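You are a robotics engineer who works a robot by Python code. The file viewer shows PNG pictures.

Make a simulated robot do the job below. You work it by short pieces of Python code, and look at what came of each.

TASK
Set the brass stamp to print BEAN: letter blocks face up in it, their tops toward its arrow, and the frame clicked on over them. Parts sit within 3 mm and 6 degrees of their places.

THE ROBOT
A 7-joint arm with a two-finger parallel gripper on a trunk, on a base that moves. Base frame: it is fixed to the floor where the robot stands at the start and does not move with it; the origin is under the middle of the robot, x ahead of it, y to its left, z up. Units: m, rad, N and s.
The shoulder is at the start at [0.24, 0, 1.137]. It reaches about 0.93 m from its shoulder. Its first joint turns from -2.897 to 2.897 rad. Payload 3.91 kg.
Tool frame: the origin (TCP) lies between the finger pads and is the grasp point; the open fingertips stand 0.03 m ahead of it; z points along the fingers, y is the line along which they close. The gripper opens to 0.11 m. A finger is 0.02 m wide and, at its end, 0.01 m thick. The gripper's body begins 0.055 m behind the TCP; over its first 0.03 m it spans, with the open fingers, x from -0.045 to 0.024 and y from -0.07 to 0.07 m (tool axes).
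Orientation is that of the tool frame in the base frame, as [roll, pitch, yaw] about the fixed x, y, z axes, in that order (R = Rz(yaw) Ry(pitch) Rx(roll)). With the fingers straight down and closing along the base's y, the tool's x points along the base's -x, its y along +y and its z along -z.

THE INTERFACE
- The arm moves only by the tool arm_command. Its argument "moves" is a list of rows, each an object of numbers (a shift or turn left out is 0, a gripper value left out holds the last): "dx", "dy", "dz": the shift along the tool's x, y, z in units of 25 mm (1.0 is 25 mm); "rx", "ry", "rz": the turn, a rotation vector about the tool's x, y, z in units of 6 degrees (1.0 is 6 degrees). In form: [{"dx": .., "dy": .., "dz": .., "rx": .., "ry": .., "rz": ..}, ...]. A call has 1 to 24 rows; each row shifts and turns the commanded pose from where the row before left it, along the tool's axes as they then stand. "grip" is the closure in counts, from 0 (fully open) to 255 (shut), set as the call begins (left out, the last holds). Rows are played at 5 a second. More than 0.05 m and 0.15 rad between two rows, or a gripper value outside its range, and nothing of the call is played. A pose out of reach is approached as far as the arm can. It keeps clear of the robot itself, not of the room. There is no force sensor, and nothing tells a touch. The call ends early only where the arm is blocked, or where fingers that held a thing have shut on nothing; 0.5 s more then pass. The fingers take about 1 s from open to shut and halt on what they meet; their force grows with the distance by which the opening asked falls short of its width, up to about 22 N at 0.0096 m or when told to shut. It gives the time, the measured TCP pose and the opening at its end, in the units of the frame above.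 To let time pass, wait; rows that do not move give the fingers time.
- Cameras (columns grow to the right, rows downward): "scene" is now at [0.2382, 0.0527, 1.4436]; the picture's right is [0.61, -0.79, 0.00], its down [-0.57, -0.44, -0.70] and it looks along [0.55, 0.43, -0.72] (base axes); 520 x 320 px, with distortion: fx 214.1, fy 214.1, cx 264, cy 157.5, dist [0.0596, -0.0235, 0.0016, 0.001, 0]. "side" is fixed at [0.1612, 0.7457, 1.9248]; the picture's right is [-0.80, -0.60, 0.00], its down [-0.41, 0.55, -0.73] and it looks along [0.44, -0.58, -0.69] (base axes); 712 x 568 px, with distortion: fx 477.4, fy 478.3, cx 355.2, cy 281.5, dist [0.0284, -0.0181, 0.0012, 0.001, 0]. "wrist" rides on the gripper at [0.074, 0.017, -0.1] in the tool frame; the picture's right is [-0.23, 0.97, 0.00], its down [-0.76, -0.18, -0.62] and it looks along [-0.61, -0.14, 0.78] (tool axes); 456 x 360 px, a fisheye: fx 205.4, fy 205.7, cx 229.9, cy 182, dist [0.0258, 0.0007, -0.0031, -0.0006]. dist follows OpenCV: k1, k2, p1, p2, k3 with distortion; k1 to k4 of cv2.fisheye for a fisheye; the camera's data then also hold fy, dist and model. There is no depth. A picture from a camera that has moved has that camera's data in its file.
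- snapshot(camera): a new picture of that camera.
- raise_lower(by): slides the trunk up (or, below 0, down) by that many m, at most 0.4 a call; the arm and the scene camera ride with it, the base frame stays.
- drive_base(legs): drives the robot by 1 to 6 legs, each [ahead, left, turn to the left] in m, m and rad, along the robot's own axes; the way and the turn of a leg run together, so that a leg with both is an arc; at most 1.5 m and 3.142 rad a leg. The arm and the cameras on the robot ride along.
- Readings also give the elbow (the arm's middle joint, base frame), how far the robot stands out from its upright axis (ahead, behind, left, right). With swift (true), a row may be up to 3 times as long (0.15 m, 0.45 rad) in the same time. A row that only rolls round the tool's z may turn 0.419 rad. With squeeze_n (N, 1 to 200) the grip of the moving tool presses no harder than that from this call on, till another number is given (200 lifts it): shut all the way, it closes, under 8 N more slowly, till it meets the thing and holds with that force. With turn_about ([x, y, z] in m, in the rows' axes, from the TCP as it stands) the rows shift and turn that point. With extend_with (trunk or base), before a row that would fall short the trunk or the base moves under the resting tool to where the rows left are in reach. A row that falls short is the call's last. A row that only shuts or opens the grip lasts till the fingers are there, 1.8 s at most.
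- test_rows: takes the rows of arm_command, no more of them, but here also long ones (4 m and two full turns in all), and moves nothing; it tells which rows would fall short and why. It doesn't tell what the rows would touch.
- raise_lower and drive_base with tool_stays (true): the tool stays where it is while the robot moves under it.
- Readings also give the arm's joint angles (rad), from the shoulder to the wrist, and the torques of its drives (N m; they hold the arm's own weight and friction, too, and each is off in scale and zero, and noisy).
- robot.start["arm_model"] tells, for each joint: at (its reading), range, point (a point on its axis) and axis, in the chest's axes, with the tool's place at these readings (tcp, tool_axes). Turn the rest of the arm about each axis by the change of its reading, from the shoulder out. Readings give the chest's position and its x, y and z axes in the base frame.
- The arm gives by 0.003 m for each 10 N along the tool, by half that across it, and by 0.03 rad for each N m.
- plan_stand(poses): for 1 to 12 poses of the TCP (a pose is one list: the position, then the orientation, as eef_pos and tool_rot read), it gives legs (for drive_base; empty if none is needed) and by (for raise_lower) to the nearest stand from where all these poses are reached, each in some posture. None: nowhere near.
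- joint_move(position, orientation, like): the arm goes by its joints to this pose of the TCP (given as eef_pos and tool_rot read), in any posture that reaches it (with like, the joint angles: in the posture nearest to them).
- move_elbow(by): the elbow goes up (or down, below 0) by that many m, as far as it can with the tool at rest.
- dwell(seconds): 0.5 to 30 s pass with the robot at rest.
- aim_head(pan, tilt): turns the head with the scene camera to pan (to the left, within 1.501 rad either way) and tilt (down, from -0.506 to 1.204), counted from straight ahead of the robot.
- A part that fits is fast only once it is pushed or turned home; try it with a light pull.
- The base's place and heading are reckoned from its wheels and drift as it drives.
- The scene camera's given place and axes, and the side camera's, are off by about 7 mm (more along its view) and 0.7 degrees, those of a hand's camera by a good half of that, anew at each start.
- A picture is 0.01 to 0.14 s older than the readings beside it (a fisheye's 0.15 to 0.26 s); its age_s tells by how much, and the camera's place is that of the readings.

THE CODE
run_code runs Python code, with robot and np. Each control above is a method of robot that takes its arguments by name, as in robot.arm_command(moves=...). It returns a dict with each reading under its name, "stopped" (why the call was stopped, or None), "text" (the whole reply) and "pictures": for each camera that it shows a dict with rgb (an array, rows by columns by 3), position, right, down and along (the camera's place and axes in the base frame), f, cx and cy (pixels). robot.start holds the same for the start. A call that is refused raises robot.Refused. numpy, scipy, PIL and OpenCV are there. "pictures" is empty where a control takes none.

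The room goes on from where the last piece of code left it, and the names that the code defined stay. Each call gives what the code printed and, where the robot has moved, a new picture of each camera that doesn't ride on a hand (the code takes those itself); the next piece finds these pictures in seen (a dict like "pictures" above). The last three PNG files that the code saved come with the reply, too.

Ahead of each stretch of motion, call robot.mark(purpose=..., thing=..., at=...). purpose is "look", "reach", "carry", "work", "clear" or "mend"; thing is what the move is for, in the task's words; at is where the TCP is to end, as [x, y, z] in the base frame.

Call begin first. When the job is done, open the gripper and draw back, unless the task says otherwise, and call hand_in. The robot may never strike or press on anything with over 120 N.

Request:
begin()

```text
The code runs in /workdir/runs/start0.
time_s: 0.0
eef_pos: [0.5363, -0.0749, 1.1796]
tool_rot: [-3.139, 0.001, 3.14]
width: 0.1101
joint angles: [1.379, 1.792, -0.915, 2.187, -0.976, 1.937, -2.145]
joint torques: [0.94, 11.58, 5.34, -4.99, -0.02, -0.05, 0.0]
elbow: [0.333, -0.336, 1.2381]
trunk travel left (down, up): [-0.652, 0.031]
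robot x, y, heading: [-0.0016, 0.0029, -0.001]
stands out: [0.586, 0.34, 0.34, 0.403]
chest position: [0.1406, 0.0004, 1.1358]
chest axes: [[1.0, 0.0, 0.0], [0.0, 1.0, 0.0], [0.0, 0.0, 1.0]]
head pan, tilt: [0.658, 0.803]
at 0 s; pictures: scene, side
```

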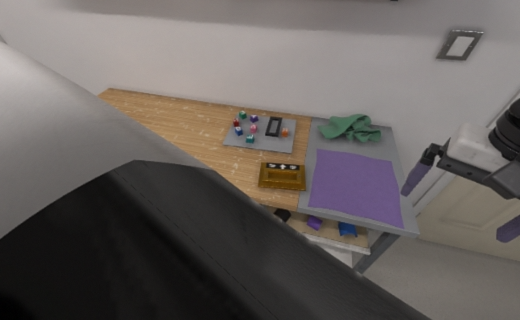

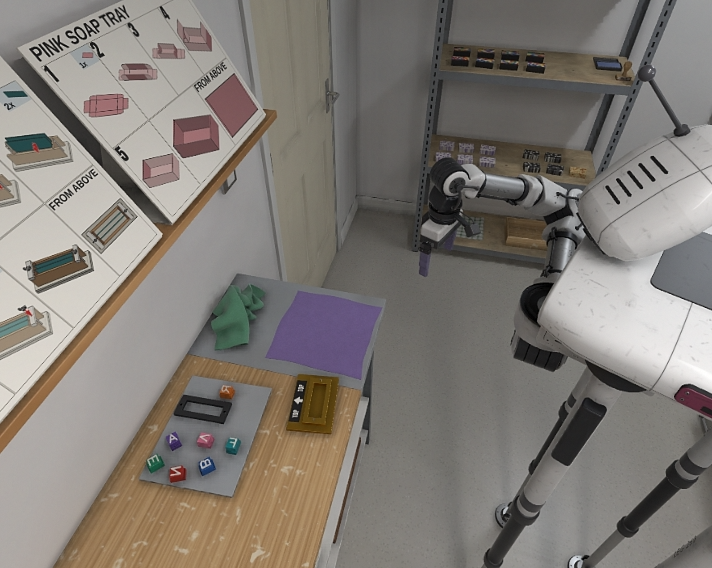

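```python
import cv2
from PIL import Image
print(robot.start.keys())
print(robot.start['text'])
print(robot.start['arm_model'])
for k,p in robot.start['pictures'].items():
    print(k,{a:b for a,b in p.items() if a!='rgb'}, p['rgb'].shape)
def crop(p,x0,y0,x1,y1,s,name):
    im=p['rgb'] if isinstance(p,dict) else p
    c=cv2.resize(np.ascontiguousarray(im[y0:y1,x0:x1]),None,fx=s,fy=s,interpolation=cv2.INTER_CUBIC)
    Image.fromarray(c).save(name)
S=robot.start['pictures']
crop(S['side'],130,360,350,510,6,'a.png')
crop(S['scene'],210,100,320,200,9,'b.png')
w=robot.snapshot(camera='wrist')
print(w['text'])
crop(w['pictures']['wrist'],0,0,456,360,2,'c.png')
```

```text
dict_keys(['stopped', 'text', 'time_s', 'eef_pos', 'tool_rot', 'width', 'joint angles', 'joint torques', 'elbow', 'trunk travel left (down, up)', 'robot x, y, heading', 'stands out', 'chest position', 'chest axes', 'head pan, tilt', 'pictures', 'arm_model'])
time_s: 0.0
eef_pos: [0.5363, -0.0749, 1.1796]
tool_rot: [-3.139, 0.001, 3.14]
width: 0.1101
joint angles: [1.379, 1.792, -0.915, 2.187, -0.976, 1.937, -2.145]
joint torques: [0.94, 11.58, 5.34, -4.99, -0.02, -0.05, 0.0]
elbow: [0.333, -0.336, 1.2381]
trunk travel left (down, up): [-0.652, 0.031]
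robot x, y, heading: [-0.0016, 0.0029, -0.001]
stands out: [0.586, 0.34, 0.34, 0.403]
chest position: [0.1406, 0.0004, 1.1358]
chest axes: [[1.0, 0.0, 0.0], [0.0, 1.0, 0.0], [0.0, 0.0, 1.0]]
head pan, tilt: [0.658, 0.803]
{'at': [1.37951, 1.79263, -0.91438, 2.1876, -0.97529, 1.93714, -2.14449], 'range': [[-2.86234, 2.86234], [-1.15192, 2.16421], [-2.56563, 2.56563], [0.03491, 2.56563], [-2.86234, 2.86234], [-2.00713, 2.00713], [-3.00197, 3.00197]], 'point': [[0.1, 0.0, 0.1], [0.1, 0.0, 0.0], [0.12, -0.1034, 0.0238], [0.1933, -0.3348, 0.1002], [0.2723, -0.2663, 0.16], [0.3963, -0.0742, 0.2477], [0.3963, -0.0742, 0.1777]], 'axis': [[0.0, 0.0, -1.0], [-0.9818, -0.1901, 0.0], [0.1855, -0.9577, 0.22], [-0.6322, 0.0551, 0.7728], [0.5064, 0.7843, 0.3583], [-0.8401, 0.5424, -0.0001], [0.0001, 0.0001, -1.0]], 'slides': [False, False, False, False, False, False, False], 'tcp': [0.3963, -0.0742, 0.0427], 'tool_axes': [[-1.0, -0.0004, -0.0001], [-0.0004, 1.0, 0.0001], [0.0001, 0.0001, -1.0]]}
scene {'position': array([0.2382, 0.0527, 1.4436]), 'right': array([ 0.6115, -0.7912,  0.    ]), 'down': array([-0.5688, -0.4396, -0.6951]), 'along': array([ 0.55  ,  0.4251, -0.7189]), 'f': 214.1, 'cx': 264.0, 'cy': 157.5, 'fy': 214.1, 'dist': array([ 0.0596, -0.0235,  0.0016,  0.001 ,  0.    ]), 'model': 'radial', 'age_s': 0.022} (320, 520, 3)
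wrist {'position': array([ 0.4629, -0.0572,  1.28  ]), 'right': array([0.2277, 0.9737, 0.0015]), 'down': array([ 0.7615, -0.179 ,  0.6229]), 'along': array([ 0.6069, -0.1407, -0.7823]), 'f': 205.4, 'cx': 229.9, 'cy': 182.0, 'fy': 205.7, 'dist': array([ 0.0258,  0.0007, -0.0031, -0.0006]), 'model': 'fisheye', 'age_s': 0.206} (360, 456, 3)
side {'position': array([0.1612, 0.7457, 1.9248]), 'right': array([-0.801 , -0.5987,  0.    ]), 'down': array([-0.4111,  0.55  , -0.727 ]), 'along': array([ 0.4352, -0.5823, -0.6867]), 'f': 477.4, 'cx': 355.2, 'cy': 281.5, 'fy': 478.3, 'dist': array([ 0.0284, -0.0181,  0.0012,  0.001 ,  0.    ]), 'model': 'radial', 'age_s': 0.091} (568, 712, 3)
taken
at 0 s; pictures: a.png, b.png, c.png
```

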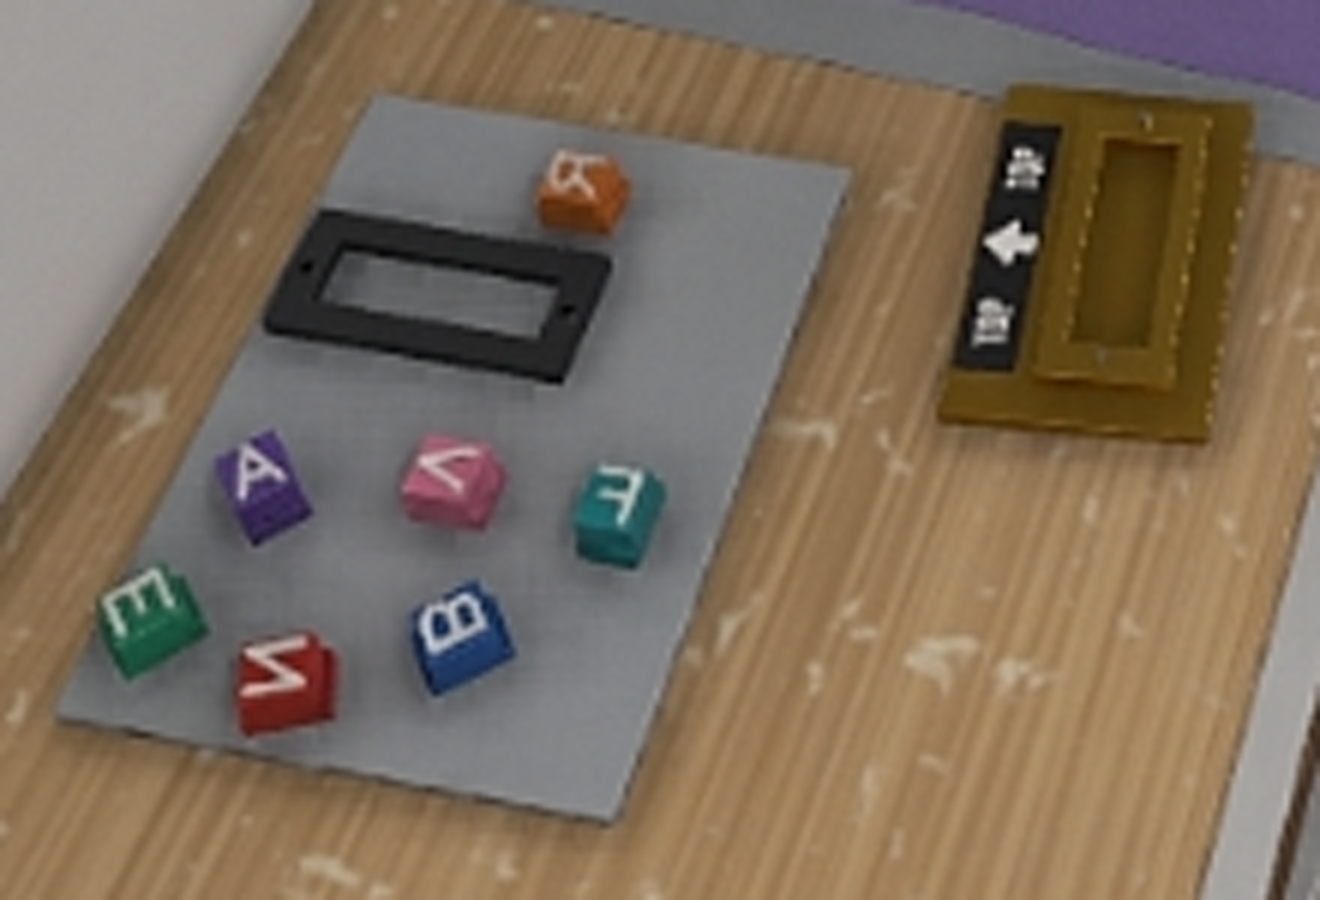

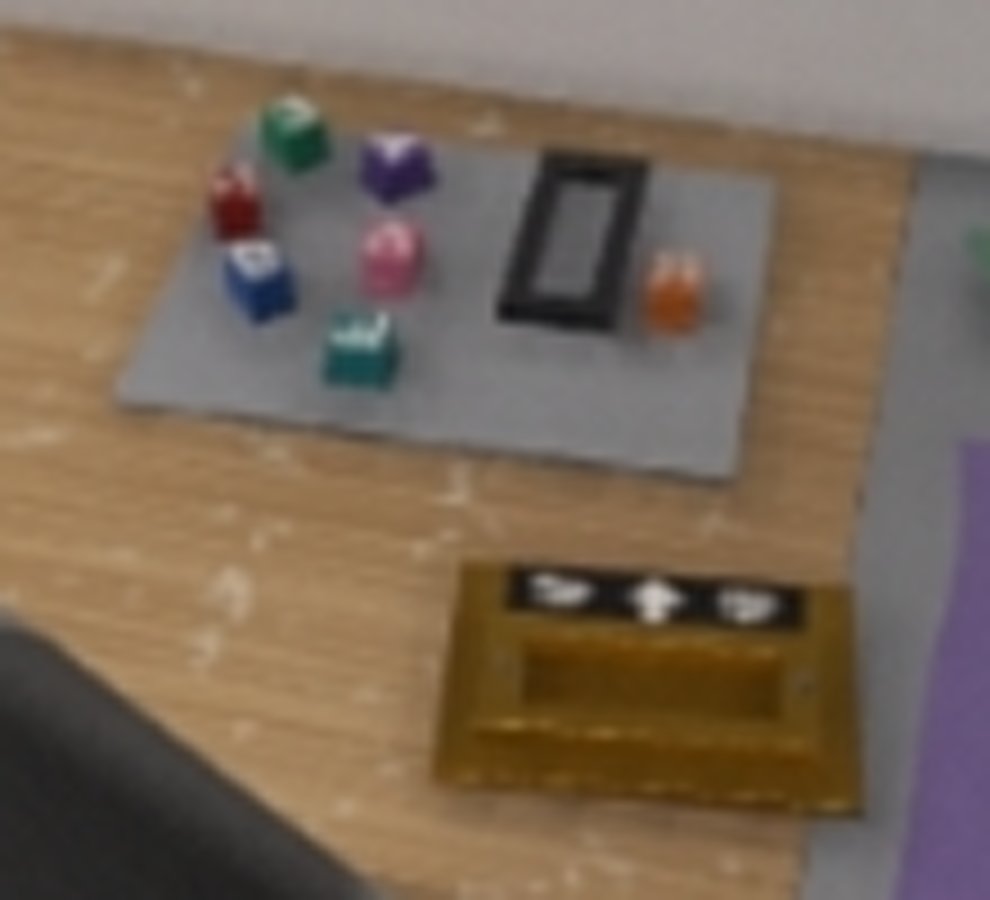

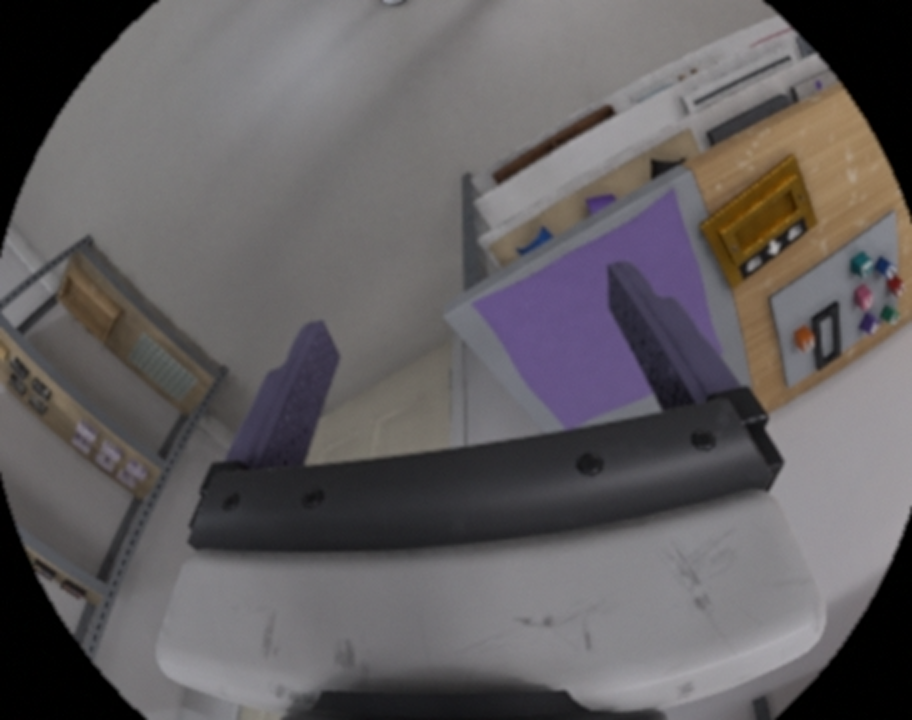

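```python
from scipy.spatial.transform import Rotation as Rot
from scipy.optimize import least_squares
np.set_printoptions(precision=4,suppress=True,linewidth=150)
def Kof(p): return np.array([[p['f'],0,p['cx']],[0,p['fy'],p['cy']],[0,0,1.]])
def Rof(p):
    R=np.array([p['right'],p['down'],p['along']]).T
    u,s,vt=np.linalg.svd(R); return u@vt
def rays(p,uv):
    uv=np.array(uv,float).reshape(-1,1,2)
    if p['model']=='fisheye': n=cv2.fisheye.undistortPoints(uv,Kof(p),np.array(p['dist'],float))
    else: n=cv2.undistortPoints(uv,Kof(p),np.array(p['dist'],float))
    n=n.reshape(-1,2); d=np.c_[n,np.ones(len(n))]@Rof(p).T
    return d/np.linalg.norm(d,axis=1,keepdims=True)
def proj(p,X):
    X=np.array(X,float).reshape(-1,3); c=(X-p['position'])@Rof(p)
    if p['model']=='fisheye':
        r=np.hypot(c[:,0],c[:,1])+1e-12; th=np.arctan2(r,c[:,2]); k=p['dist']
        td=th*(1+k[0]*th**2+k[1]*th**4+k[2]*th**6+k[3]*th**8)
        return np.c_[p['f']*td*c[:,0]/r+p['cx'],p['fy']*td*c[:,1]/r+p['cy']]
    return cv2.projectPoints(c.reshape(-1,1,3),np.zeros(3),np.zeros(3),Kof(p),np.array(p['dist'],float))[0].reshape(-1,2)
def onz(p,uv,z):
    d=rays(p,uv); t=(z-p['position'][2])/d[:,2]; return p['position']+d*t[:,None]
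def tri(obs):
    A=np.zeros((3,3));b=np.zeros(3)
    for p,uv in obs:
        d=rays(p,uv)[0];M=np.eye(3)-np.outer(d,d);A+=M;b+=M@p['position']
    X=np.linalg.solve(A,b)
    return X,[np.round(proj(p,X)[0]-uv,1) for p,uv in obs]
sd=S['side'];sc=S['scene'];w0=w['pictures']['wrist']
def U(x,y,x0,y0,s): return np.array([x0+(x+.5)/s-.5,y0+(y+.5)/s-.5])
a=lambda x,y:U(x,y,130,360,6)
b=lambda x,y:U(x,y,210,100,9)
c=lambda x,y:U(x,y,0,0,2)
pts={'trayNL':(a(612,822),b(118,402),c(895,212)),'trayNR':(a(852,170),b(735,478),c(770,297)),'trayFR':(a(375,95),b(775,178),c(787,387)),
'stNL':(a(1210,435),b(432,778),c(794,155)),'stNR':(a(1252,103),b(862,806),c(702,226)),'stFR':(a(1008,86),b(853,585),c(738,288)),'stFL':(a(940,415),b(462,563),c(817,222)),
'arrow':(a(1012,243),b(655,600),c(774,247)),
'pinL':(a(1103,355),b(503,662),None),'pinR':(a(1146,122),b(806,686),None),
'B':(a(452,620),b(252,258),None),'E':(a(138,602),b(293,110),None),'A':(a(256,470),b(396,146),None),'N':(a(275,666),b(232,180),None),'F':(a(615,492),b(360,330),None),'V':(a(445,468),b(392,238),None),'R':(a(575,172),b(675,268),None),
'frNL':(a(563,375),b(500,310),None),'frNR':(a(612,256),b(612,318),None),'frFR':(a(325,210),b(650,158),None),'frFL':(a(265,320),b(545,152),None)}
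P={}
for k,(u1,u2,u3) in pts.items():
    o=[(sd,u1),(sc,u2)]
    X,e=tri(o);P[k]=X
    print(k,X,e, tri(o+[(w0,u3)]) if u3 is not None else '')
crop(sd,140,420,250,490,12,'a.png')
crop(sd,275,365,350,440,12,'b.png')
crop(sd,0,0,280,400,3,'c.png')
```

```text
trayNL [0.6314 0.5577 0.88  ] [array([0.7, 1.2]), array([ 0.5, -0.5])] (array([0.6413, 0.5584, 0.8694]), [array([-1.8,  0.7]), array([2.6, 0.1]), array([ 1.4, -2.6])])
trayNR [0.746  0.3149 0.8922] [array([0.7, 1.6]), array([ 0.8, -0.8])] (array([0.7585, 0.3107, 0.8753]), [array([-0.9,  1.7]), array([3.2, 1. ]), array([ 3. , -0.8])])
trayFR [0.9357 0.4117 0.8916] [array([0.8, 2.5]), array([ 1.1, -1.1])] (array([0.9534, 0.4082, 0.8728]), [array([-0.8,  2.5]), array([3.4, 0.8]), array([ 2.9, -0.5])])
stNL [0.55   0.3179 0.8927] [array([0.5, 0.7]), array([ 0.4, -0.4])] (array([0.5602, 0.3153, 0.877 ]), [array([-1.9,  0.9]), array([3.1, 0.8]), array([ 2.4, -2.7])])
stNR [0.6288 0.1904 0.8998] [array([0.6, 1.1]), array([ 0.7, -0.7])] (array([0.6402, 0.184 , 0.882 ]), [array([-1.1,  1.3]), array([3.6, 1.3]), array([ 3.3, -1.4])])
stFR [0.7196 0.2455 0.8967] [array([0.6, 1.4]), array([ 0.8, -0.8])] (array([0.7289, 0.2416, 0.8844]), [array([-0.6,  1.4]), array([2.7, 0.5]), array([ 2.2, -0.9])])
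stFL [0.6405 0.3747 0.8906] [array([0.7, 1.2]), array([ 0.6, -0.6])] (array([0.6511, 0.3725, 0.8755]), [array([-1.3,  1.3]), array([3. , 0.8]), array([ 2.5, -1.7])])
arrow [0.6673 0.3017 0.8954] [array([0.7, 1.2]), array([ 0.7, -0.7])] (array([0.6791, 0.2978, 0.879 ]), [array([-1.3,  1.3]), array([3.2, 1. ]), array([ 2.9, -1.6])])
pinL [0.599  0.323  0.9072] [array([0.7, 1.1]), array([ 0.6, -0.6])] 
pinR [0.6548 0.2298 0.9093] [array([0.5, 1. ]), array([ 0.6, -0.6])] 
B [0.715  0.5498 0.9127] [array([1.1, 2.2]), array([ 0.9, -1. ])] 
E [0.8136 0.6136 0.9112] [array([1. , 2.3]), array([ 0.9, -0.9])] 
A [0.8216 0.5552 0.9111] [array([1. , 2.3]), array([ 0.9, -1. ])] 
N [0.7541 0.5987 0.9104] [array([1.1, 2.2]), array([ 0.9, -0.9])] 
F [0.7056 0.48   0.9127] [array([0.9, 1.8]), array([ 0.8, -0.8])] 
V [0.7655 0.5116 0.9108] [array([0.9, 2. ]), array([ 0.9, -0.9])] 
R [0.821  0.3951 0.9164] [array([0.9, 2.4]), array([ 1.1, -1.1])] 
frNL [0.7692 0.4536 0.8952] [array([0.8, 1.7]), array([ 0.8, -0.8])] 
frNR [0.79   0.4073 0.9011] [array([0.8, 1.8]), array([ 0.9, -0.9])] 
frFR [0.902  0.463  0.8992] [array([0.8, 2.2]), array([ 1., -1.])] 
frFL [0.8813 0.5097 0.8952] [array([1.1, 2.7]), array([ 1.1, -1.2])]
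at 0 s; pictures: a.png, b.png, c.png
```

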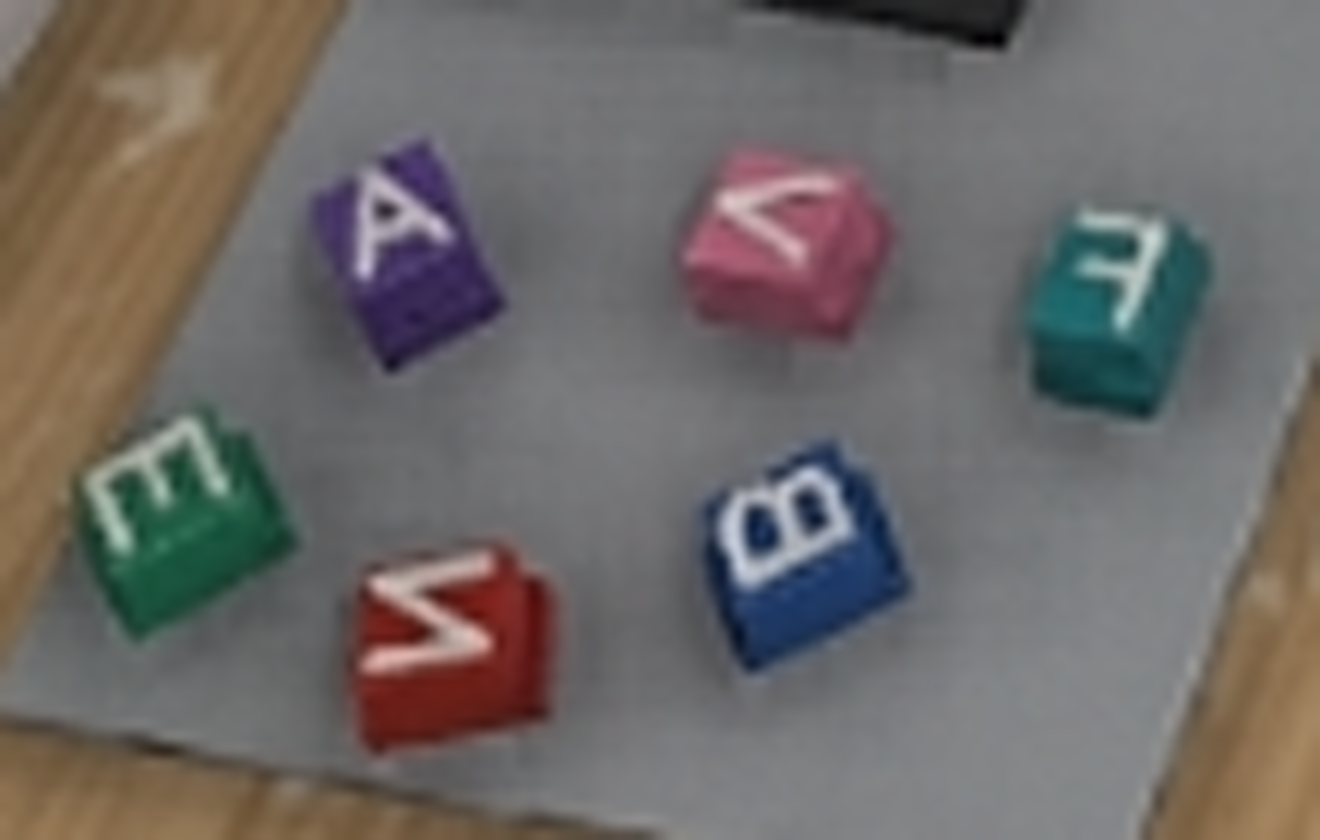

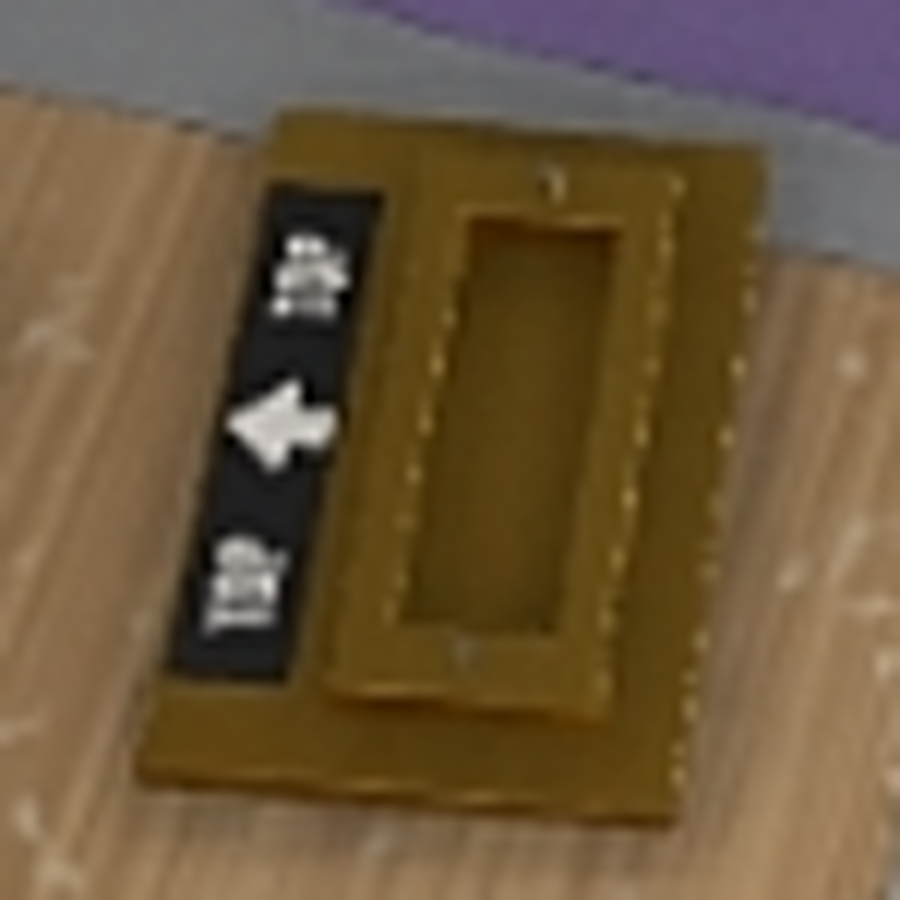

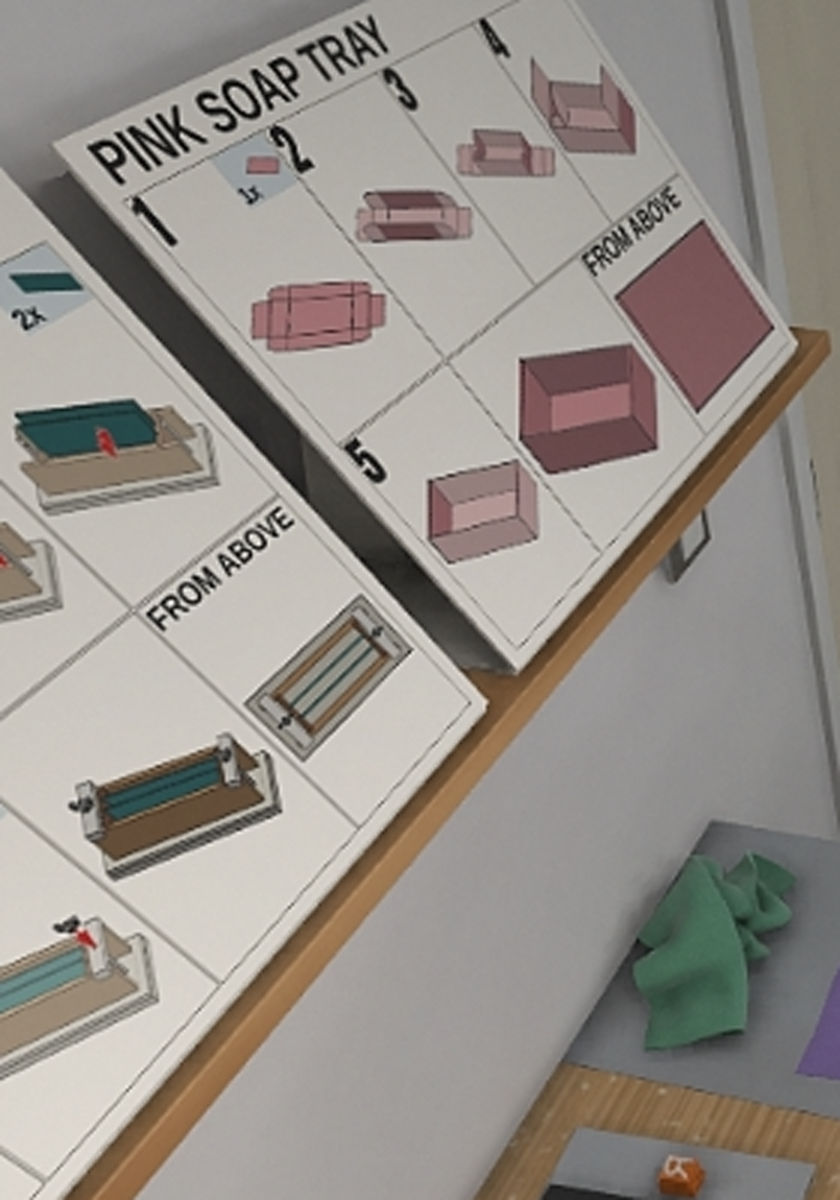

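```python
def ortho(p,cx,cy,z,half,res,ang=0.,hy=None):
    # picture up = direction ang (base), right = ang-90deg
    hy=hy or half
    n=int(2*half/res);m=int(2*hy/res)
    up=np.array([np.cos(ang),np.sin(ang)]);rt=np.array([np.sin(ang),-np.cos(ang)])
    uu,vv=np.meshgrid((np.arange(n)-n/2+.5)*res,(np.arange(m)-m/2+.5)*res)
    XY=np.array([cx,cy])+uu[...,None]*rt-vv[...,None]*up
    X=np.concatenate([XY,np.full((m,n,1),z)],-1).reshape(-1,3)
    uv=proj(p,X).reshape(m,n,2).astype(np.float32)
    return cv2.remap(p['rgb'],uv[...,0],uv[...,1],cv2.INTER_CUBIC)
def save(im,name): Image.fromarray(np.ascontiguousarray(im)).save(name)
print('front edge',onz(sd,[(386,299),(362,388),(318,565)],0.88))
print('back edge',onz(sd,[(239,274),(188,352),(57,565)],0.88))
save(ortho(sd,0.77,0.54,0.912,0.11,0.00025),'a.png')
save(ortho(sd,0.63,0.28,0.903,0.11,0.00025),'b.png')
save(ortho(sd,0.5,0.3,0.885,0.7,0.0015),'c.png')
for z in (1.3,1.4,1.5,1.6): print(z,onz(sd,[(276,112),(160,245),(0,440)],z))
```

```text
front edge [[ 0.701  -0.1344  0.88  ]
 [ 0.5708  0.1685  0.88  ]
 [ 0.4014  0.5458  0.88  ]]
back edge [[1.146  0.0566 0.88  ]
 [1.0233 0.3604 0.88  ]
 [0.8094 0.8489 0.88  ]]
1.3 [[ 1.1985 -0.2398  1.3   ]
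 [ 0.9462  0.3694  1.3   ]
 [ 0.7634  0.7721  1.3   ]]
1.4 [[ 1.0324 -0.0821  1.4   ]
 [ 0.8206  0.4296  1.4   ]
 [ 0.667   0.7679  1.4   ]]
1.5 [[0.8664 0.0757 1.5   ]
 [0.6949 0.4899 1.5   ]
 [0.5706 0.7636 1.5   ]]
1.6 [[0.7004 0.2334 1.6   ]
 [0.5693 0.5501 1.6   ]
 [0.4743 0.7594 1.6   ]]
at 0 s; pictures: a.png, b.png, c.png
```

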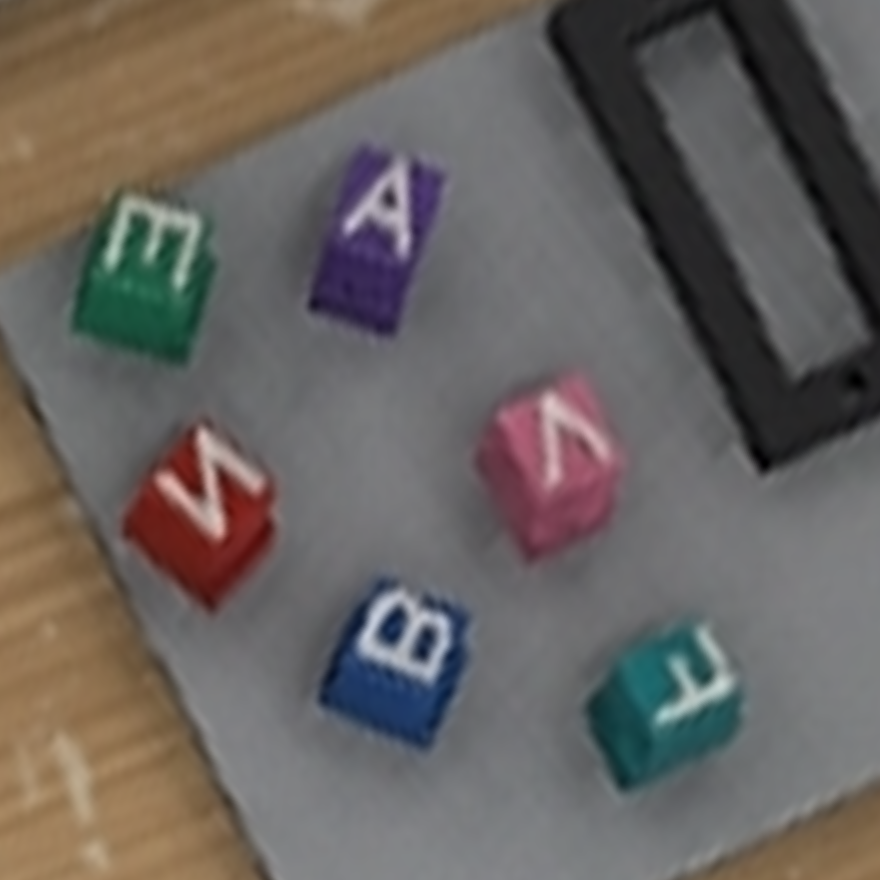

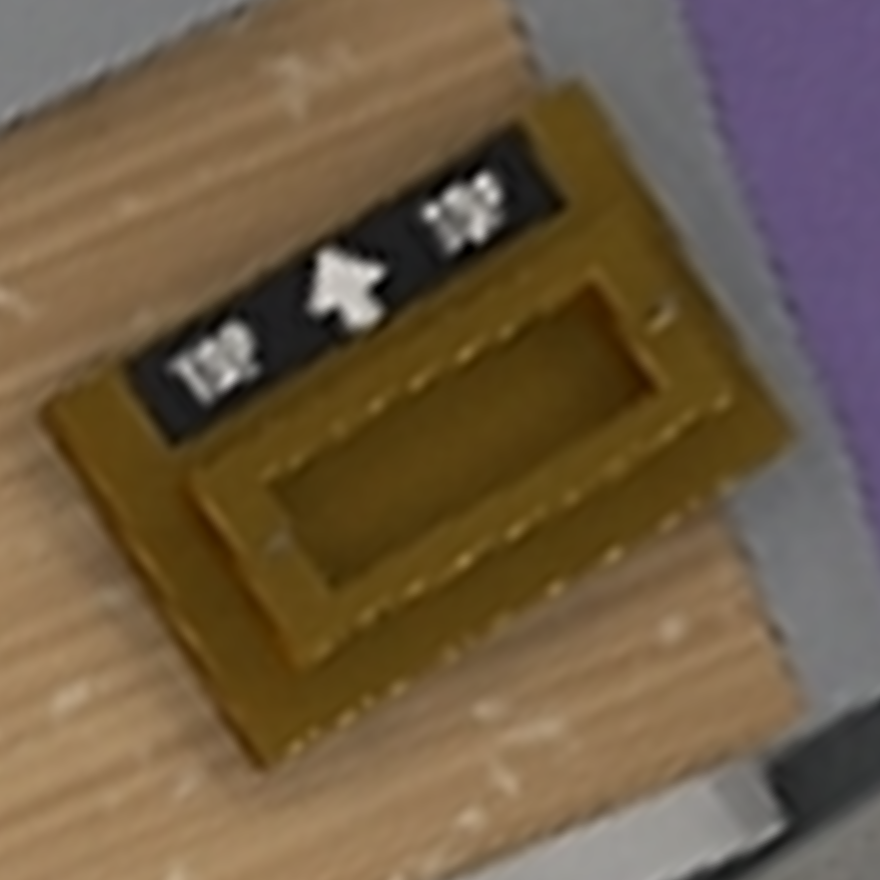

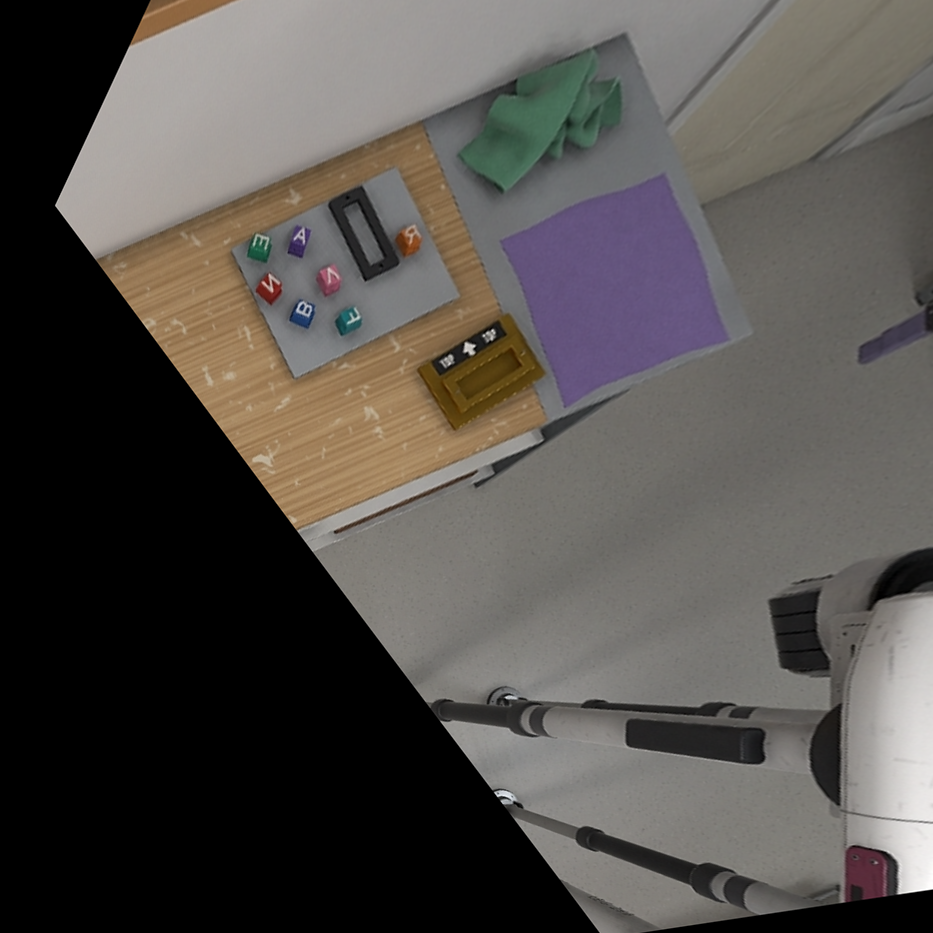

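```python
nT=np.array([0.915,0.404,0]);tT=np.array([-0.404,0.915,0])
crop(sc,340,0,520,120,6,'a.png'); crop(sd,200,90,300,210,8,'b.png'); crop(sd,400,140,600,380,5,'c.png')
X,e=tri([(sd,(275,119)),(sc,(398,0))]);print('shelf',X,e,X@nT)
for uv in [(225,194),(236,183)]:
  for uv2 in [(437,58),(467,61)]:
    X,e=tri([(sd,uv),(sc,uv2)]);print('pic',uv,uv2,X,e,X@nT)
def Rpsi(psi):
    p=np.radians(psi); return np.array([[-np.cos(p),-np.sin(p),0],[-np.sin(p),np.cos(p),0],[0,0,-1.]])
def eul(R): return Rot.from_matrix(R).as_euler('xyz')
poses=[[*P[k][:2],0.93,*eul(Rpsi(ps))] for k,ps in [('A',-109),('E',-15),('B',-202),('N',-47)]]+[[0.627,0.276,0.93,*eul(Rpsi(-59))],[0.836,0.458,0.92,*eul(Rpsi(26))]]
poses=[[float(v) for v in p] for p in poses]
print(robot.plan_stand(poses=poses)['text'])
```

```text
shelf [0.8241 0.1334 1.4249] [array([ 0.7, 43.4]), array([ 42.5, -54.9])] 0.8079206264229493
pic (225, 194) (437, 58) [1.1404 0.0506 1.169 ] [array([-0.2,  4. ]), array([ 4. , -2.9])] 1.0639207197945835
pic (225, 194) (467, 61) [ 1.2219 -0.0168  1.1309] [array([ 0.6, -4.4]), array([-5. ,  2.9])] 1.1112671237336438
pic (236, 183) (437, 58) [1.0966 0.0431 1.198 ] [array([-0.2, 10.2]), array([10.3, -7.9])] 1.0207903582429305
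pic (236, 183) (467, 61) [ 1.1772 -0.0234  1.1609] [array([-0.2,  1.9]), array([ 2.2, -1.4])] 1.0676554441111017
legs: [[0.075, 0.3, 0.0]]
by: 0.0
at 0 s; pictures: scene, side, a.png, b.png, c.png
```

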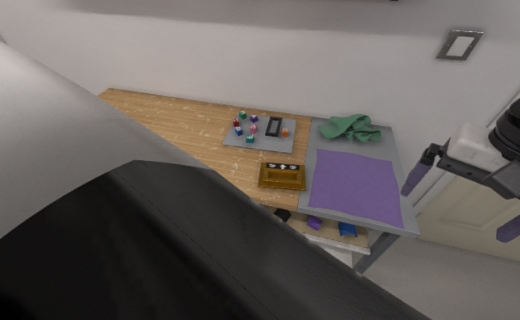

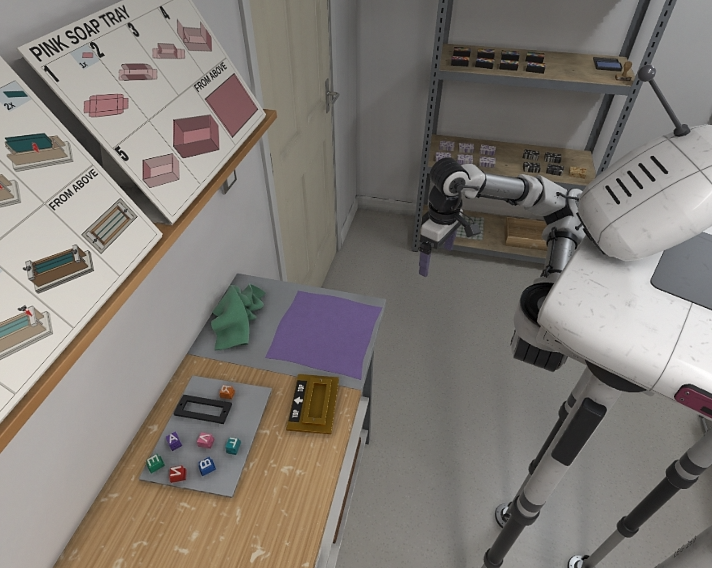

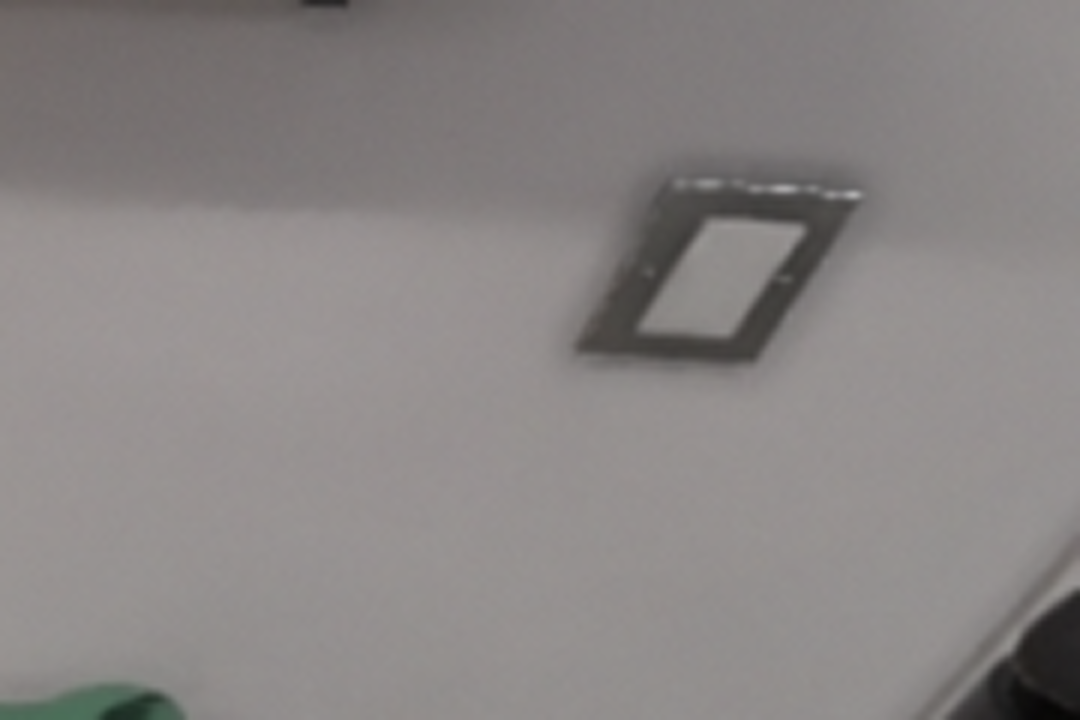

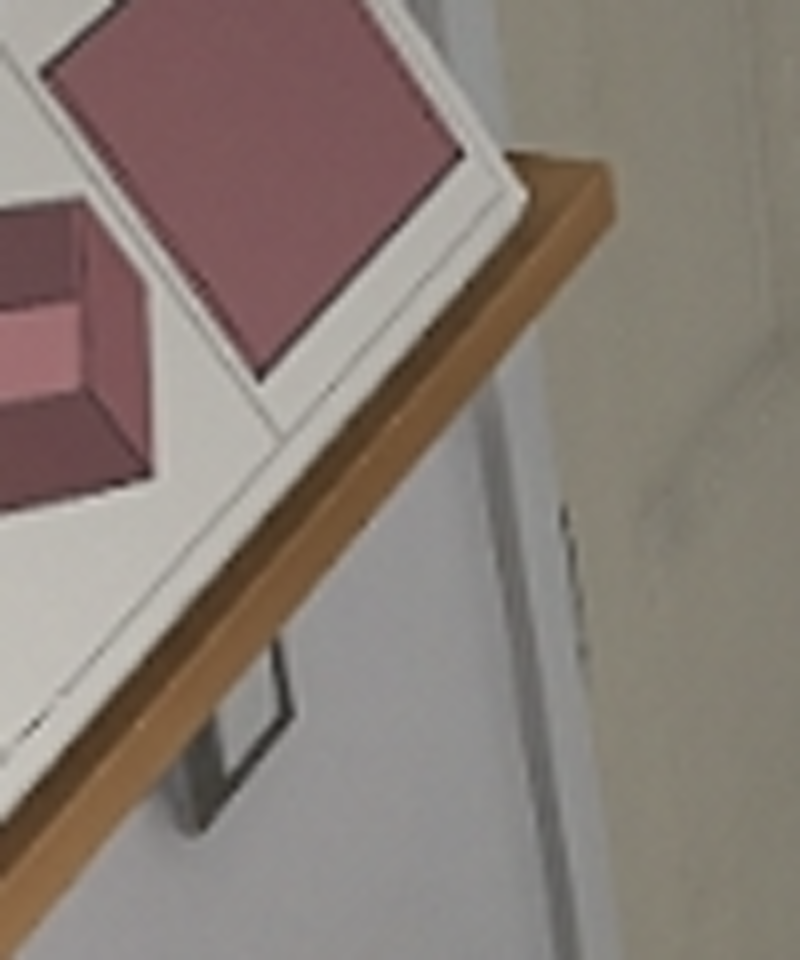

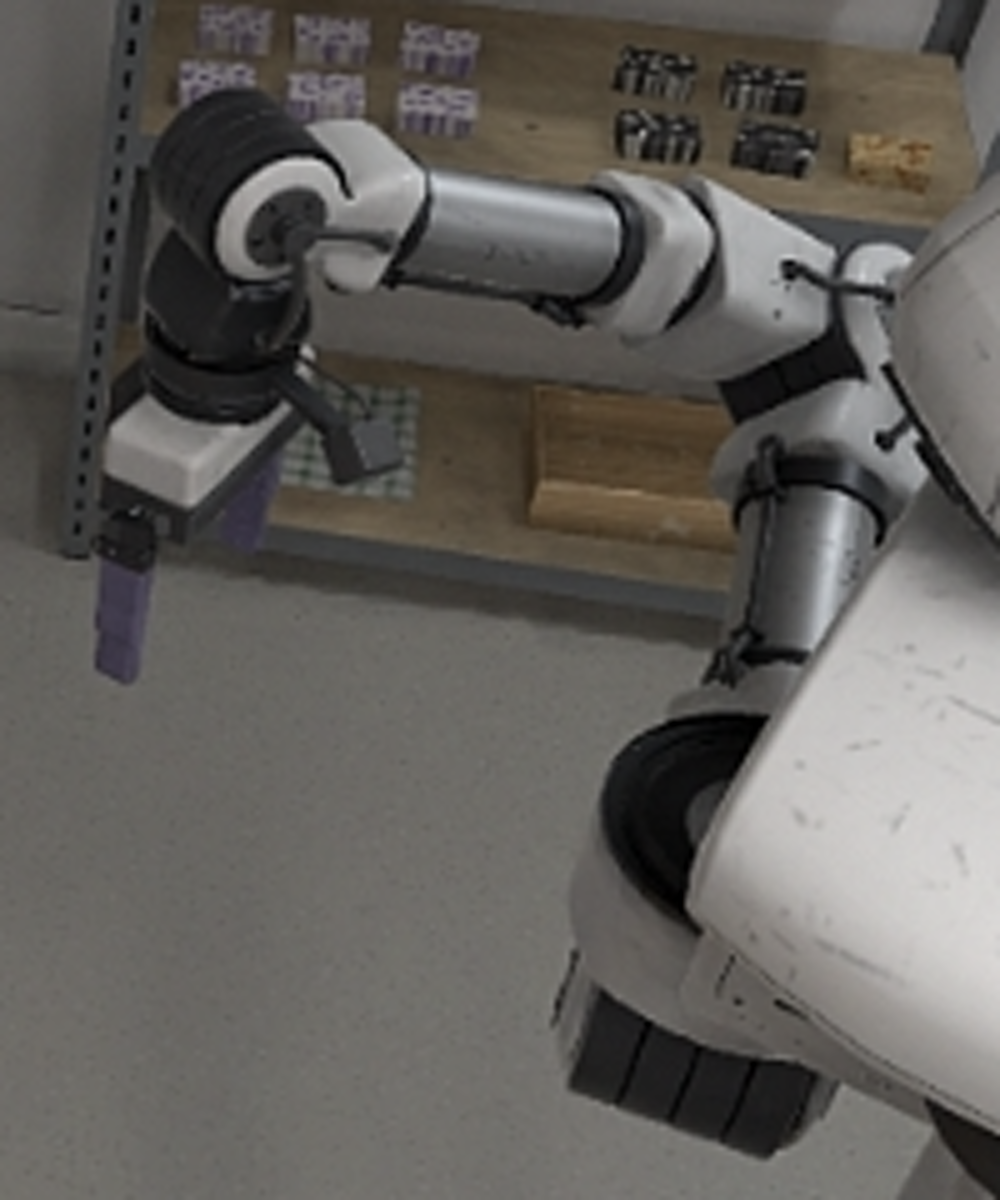

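```python
AM=robot.start['arm_model'];q0=np.array(AM['at']);RG=np.array(AM['range'])
def fk(q):
    R=np.eye(3);t=np.zeros(3);ptsj=[]
    for i in range(7):
        p=np.array(AM['point'][i]);ax=np.array(AM['axis'][i]);ax/=np.linalg.norm(ax)
        ptsj.append(R@p+t)
        Ri=Rot.from_rotvec(ax*(q[i]-q0[i])).as_matrix()
        t=R@(p-Ri@p)+t;R=R@Ri
    return R@np.array(AM['tcp'])+t,R@np.array(AM['tool_axes']).T,np.array(ptsj)
def ikstep(q,p,R):
    for it in range(20):
        def er(q):
            a,b,_=fk(q);return np.r_[a-p,0.3*Rot.from_matrix(b@R.T).as_rotvec()]
        e=er(q)
        if np.linalg.norm(e)<1e-4:break
        J=np.array([(er(q+1e-5*np.eye(7)[i])-e)/1e-5 for i in range(7)]).T
        q=q-np.linalg.pinv(J)@e
    return q
def Rz(a): return Rot.from_euler('z',a).as_matrix()
d=rays(sc,[(393,0)])[0];print('bracket',sc['position']+d*(1.08-sc['position']@nT)/(d@nT))
def sim(base,hd,seq):
    ch=np.array([*base,0])+Rz(hd)@np.array([0.1406,0,1.1358]);q=q0.copy()
    p=ch+Rz(hd)@fk(q)[0];ps=np.degrees(hd)
    for nm,pp,pps in seq:
        pp=np.array(pp)
        for s in np.linspace(0,1,12)[1:]:
            q=ikstep(q,Rz(-hd)@(p+(pp-p)*s-ch),Rz(-hd)@Rpsi(ps+(pps-ps)*s))
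        p,ps=pp,pps
        print(nm,np.round(q,2),np.round(ch+Rz(hd)@fk(q)[2][3],2))
st=[0.627,0.276,0.94]
seq=[('N',[*P['N'][:2],.93],-47),('s',st,-59),('A',[*P['A'][:2],.93],-109),('s',st,-59),('E',[*P['E'][:2],.93],-15),('s',st,-59),('B',[*P['B'][:2],.93],-202),('s',st,-59),('F',[0.836,0.458,0.92],26),('s',st,-59)]
bs=0.12*nT+0.17*tT;print(bs)
sim(bs[:2],0.3,seq)
```

```text
bracket [1.0785 0.2306 1.301 ]
[0.0411 0.204  0.    ]
N [ 0.43  1.73 -1.75  1.47 -1.4   1.41 -1.01] [0.63 0.26 1.19]
s [ 1.44  1.85 -1.67  2.31 -1.42  1.31 -0.98] [ 0.45 -0.03  1.23]
A [ 0.45  1.75 -1.81  1.29 -1.33  1.39 -0.14] [0.63 0.25 1.19]
s [ 1.44  1.86 -1.67  2.31 -1.42  1.3  -0.98] [ 0.45 -0.02  1.24]
E [ 0.32  1.68 -1.74  1.17 -1.4   1.46 -1.75] [0.63 0.3  1.17]
s [ 1.44  1.87 -1.68  2.31 -1.42  1.3  -0.98] [ 0.45 -0.02  1.24]
B [ 0.55  1.93 -1.9   1.72 -1.24  1.21  1.74] [0.61 0.22 1.25]
s [ 1.44  1.86 -1.68  2.31 -1.42  1.3  -0.98] [ 0.45 -0.02  1.24]
F [ 0.68  1.67 -1.72  1.41 -1.45  1.44 -2.58] [0.62 0.17 1.17]
s [ 1.44  1.86 -1.68  2.31 -1.42  1.3  -0.98] [ 0.45 -0.02  1.24]
at 0 s; pictures: none, as the robot has not moved
```

```python
robot.mark(purpose='reach',thing='letter block N',at=[0.577,0.288,1.18])
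r=robot.drive_base(legs=[[0.07,0.195,0.3]])
print(r['text'])
shots={}
def snap(name):
    s=robot.snapshot(camera='wrist');p=dict(s['pictures']['wrist'])
    p['tcp']=np.array(r['eef_pos']);p['R']=Rot.from_euler('xyz',r['tool_rot']).as_matrix();p['width']=r['width'];shots[name]=p
    return p
p=snap('s1');crop(p,0,0,456,360,3,'a.png')
print({k:v for k,v in p.items() if k!='rgb'})
```

```text
time_s: 2.3
eef_pos: [0.5761, 0.2903, 1.1789]
tool_rot: [-3.141, 0.002, -2.849]
width: 0.1101
joint angles: [1.379, 1.792, -0.915, 2.187, -0.976, 1.937, -2.145]
joint torques: [1.16, 10.94, 5.48, -4.69, -0.02, -0.1, -0.03]
elbow: [0.4571, -0.0164, 1.2374]
trunk travel left (down, up): [-0.652, 0.031]
robot x, y, heading: [0.0412, 0.2069, 0.293]
stands out: [0.586, 0.34, 0.34, 0.404]
chest position: [0.1755, 0.2485, 1.137]
chest axes: [[0.9572, 0.2895, 0.0002], [-0.2895, 0.9572, 0.0004], [-0.0001, -0.0004, 1.0]]
head pan, tilt: [0.658, 0.803]
{'position': array([0.5007, 0.2856, 1.2808]), 'right': array([-0.0648,  0.9979, -0.0008]), 'down': array([0.7793, 0.0511, 0.6247]), 'along': array([ 0.6234,  0.0399, -0.7809]), 'f': 205.4, 'cx': 229.9, 'cy': 182.0, 'fy': 205.7, 'dist': array([ 0.0258,  0.0007, -0.0031, -0.0006]), 'model': 'fisheye', 'age_s': 0.221, 'tcp': array([0.5761, 0.2903, 1.1789]), 'R': array([[-0.9575, -0.2884,  0.0021],
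       [-0.2884,  0.9575,  0.    ],
       [-0.002 , -0.0006, -1.    ]]), 'width': 0.1101}
at 2 s; pictures: scene, side, a.png
```

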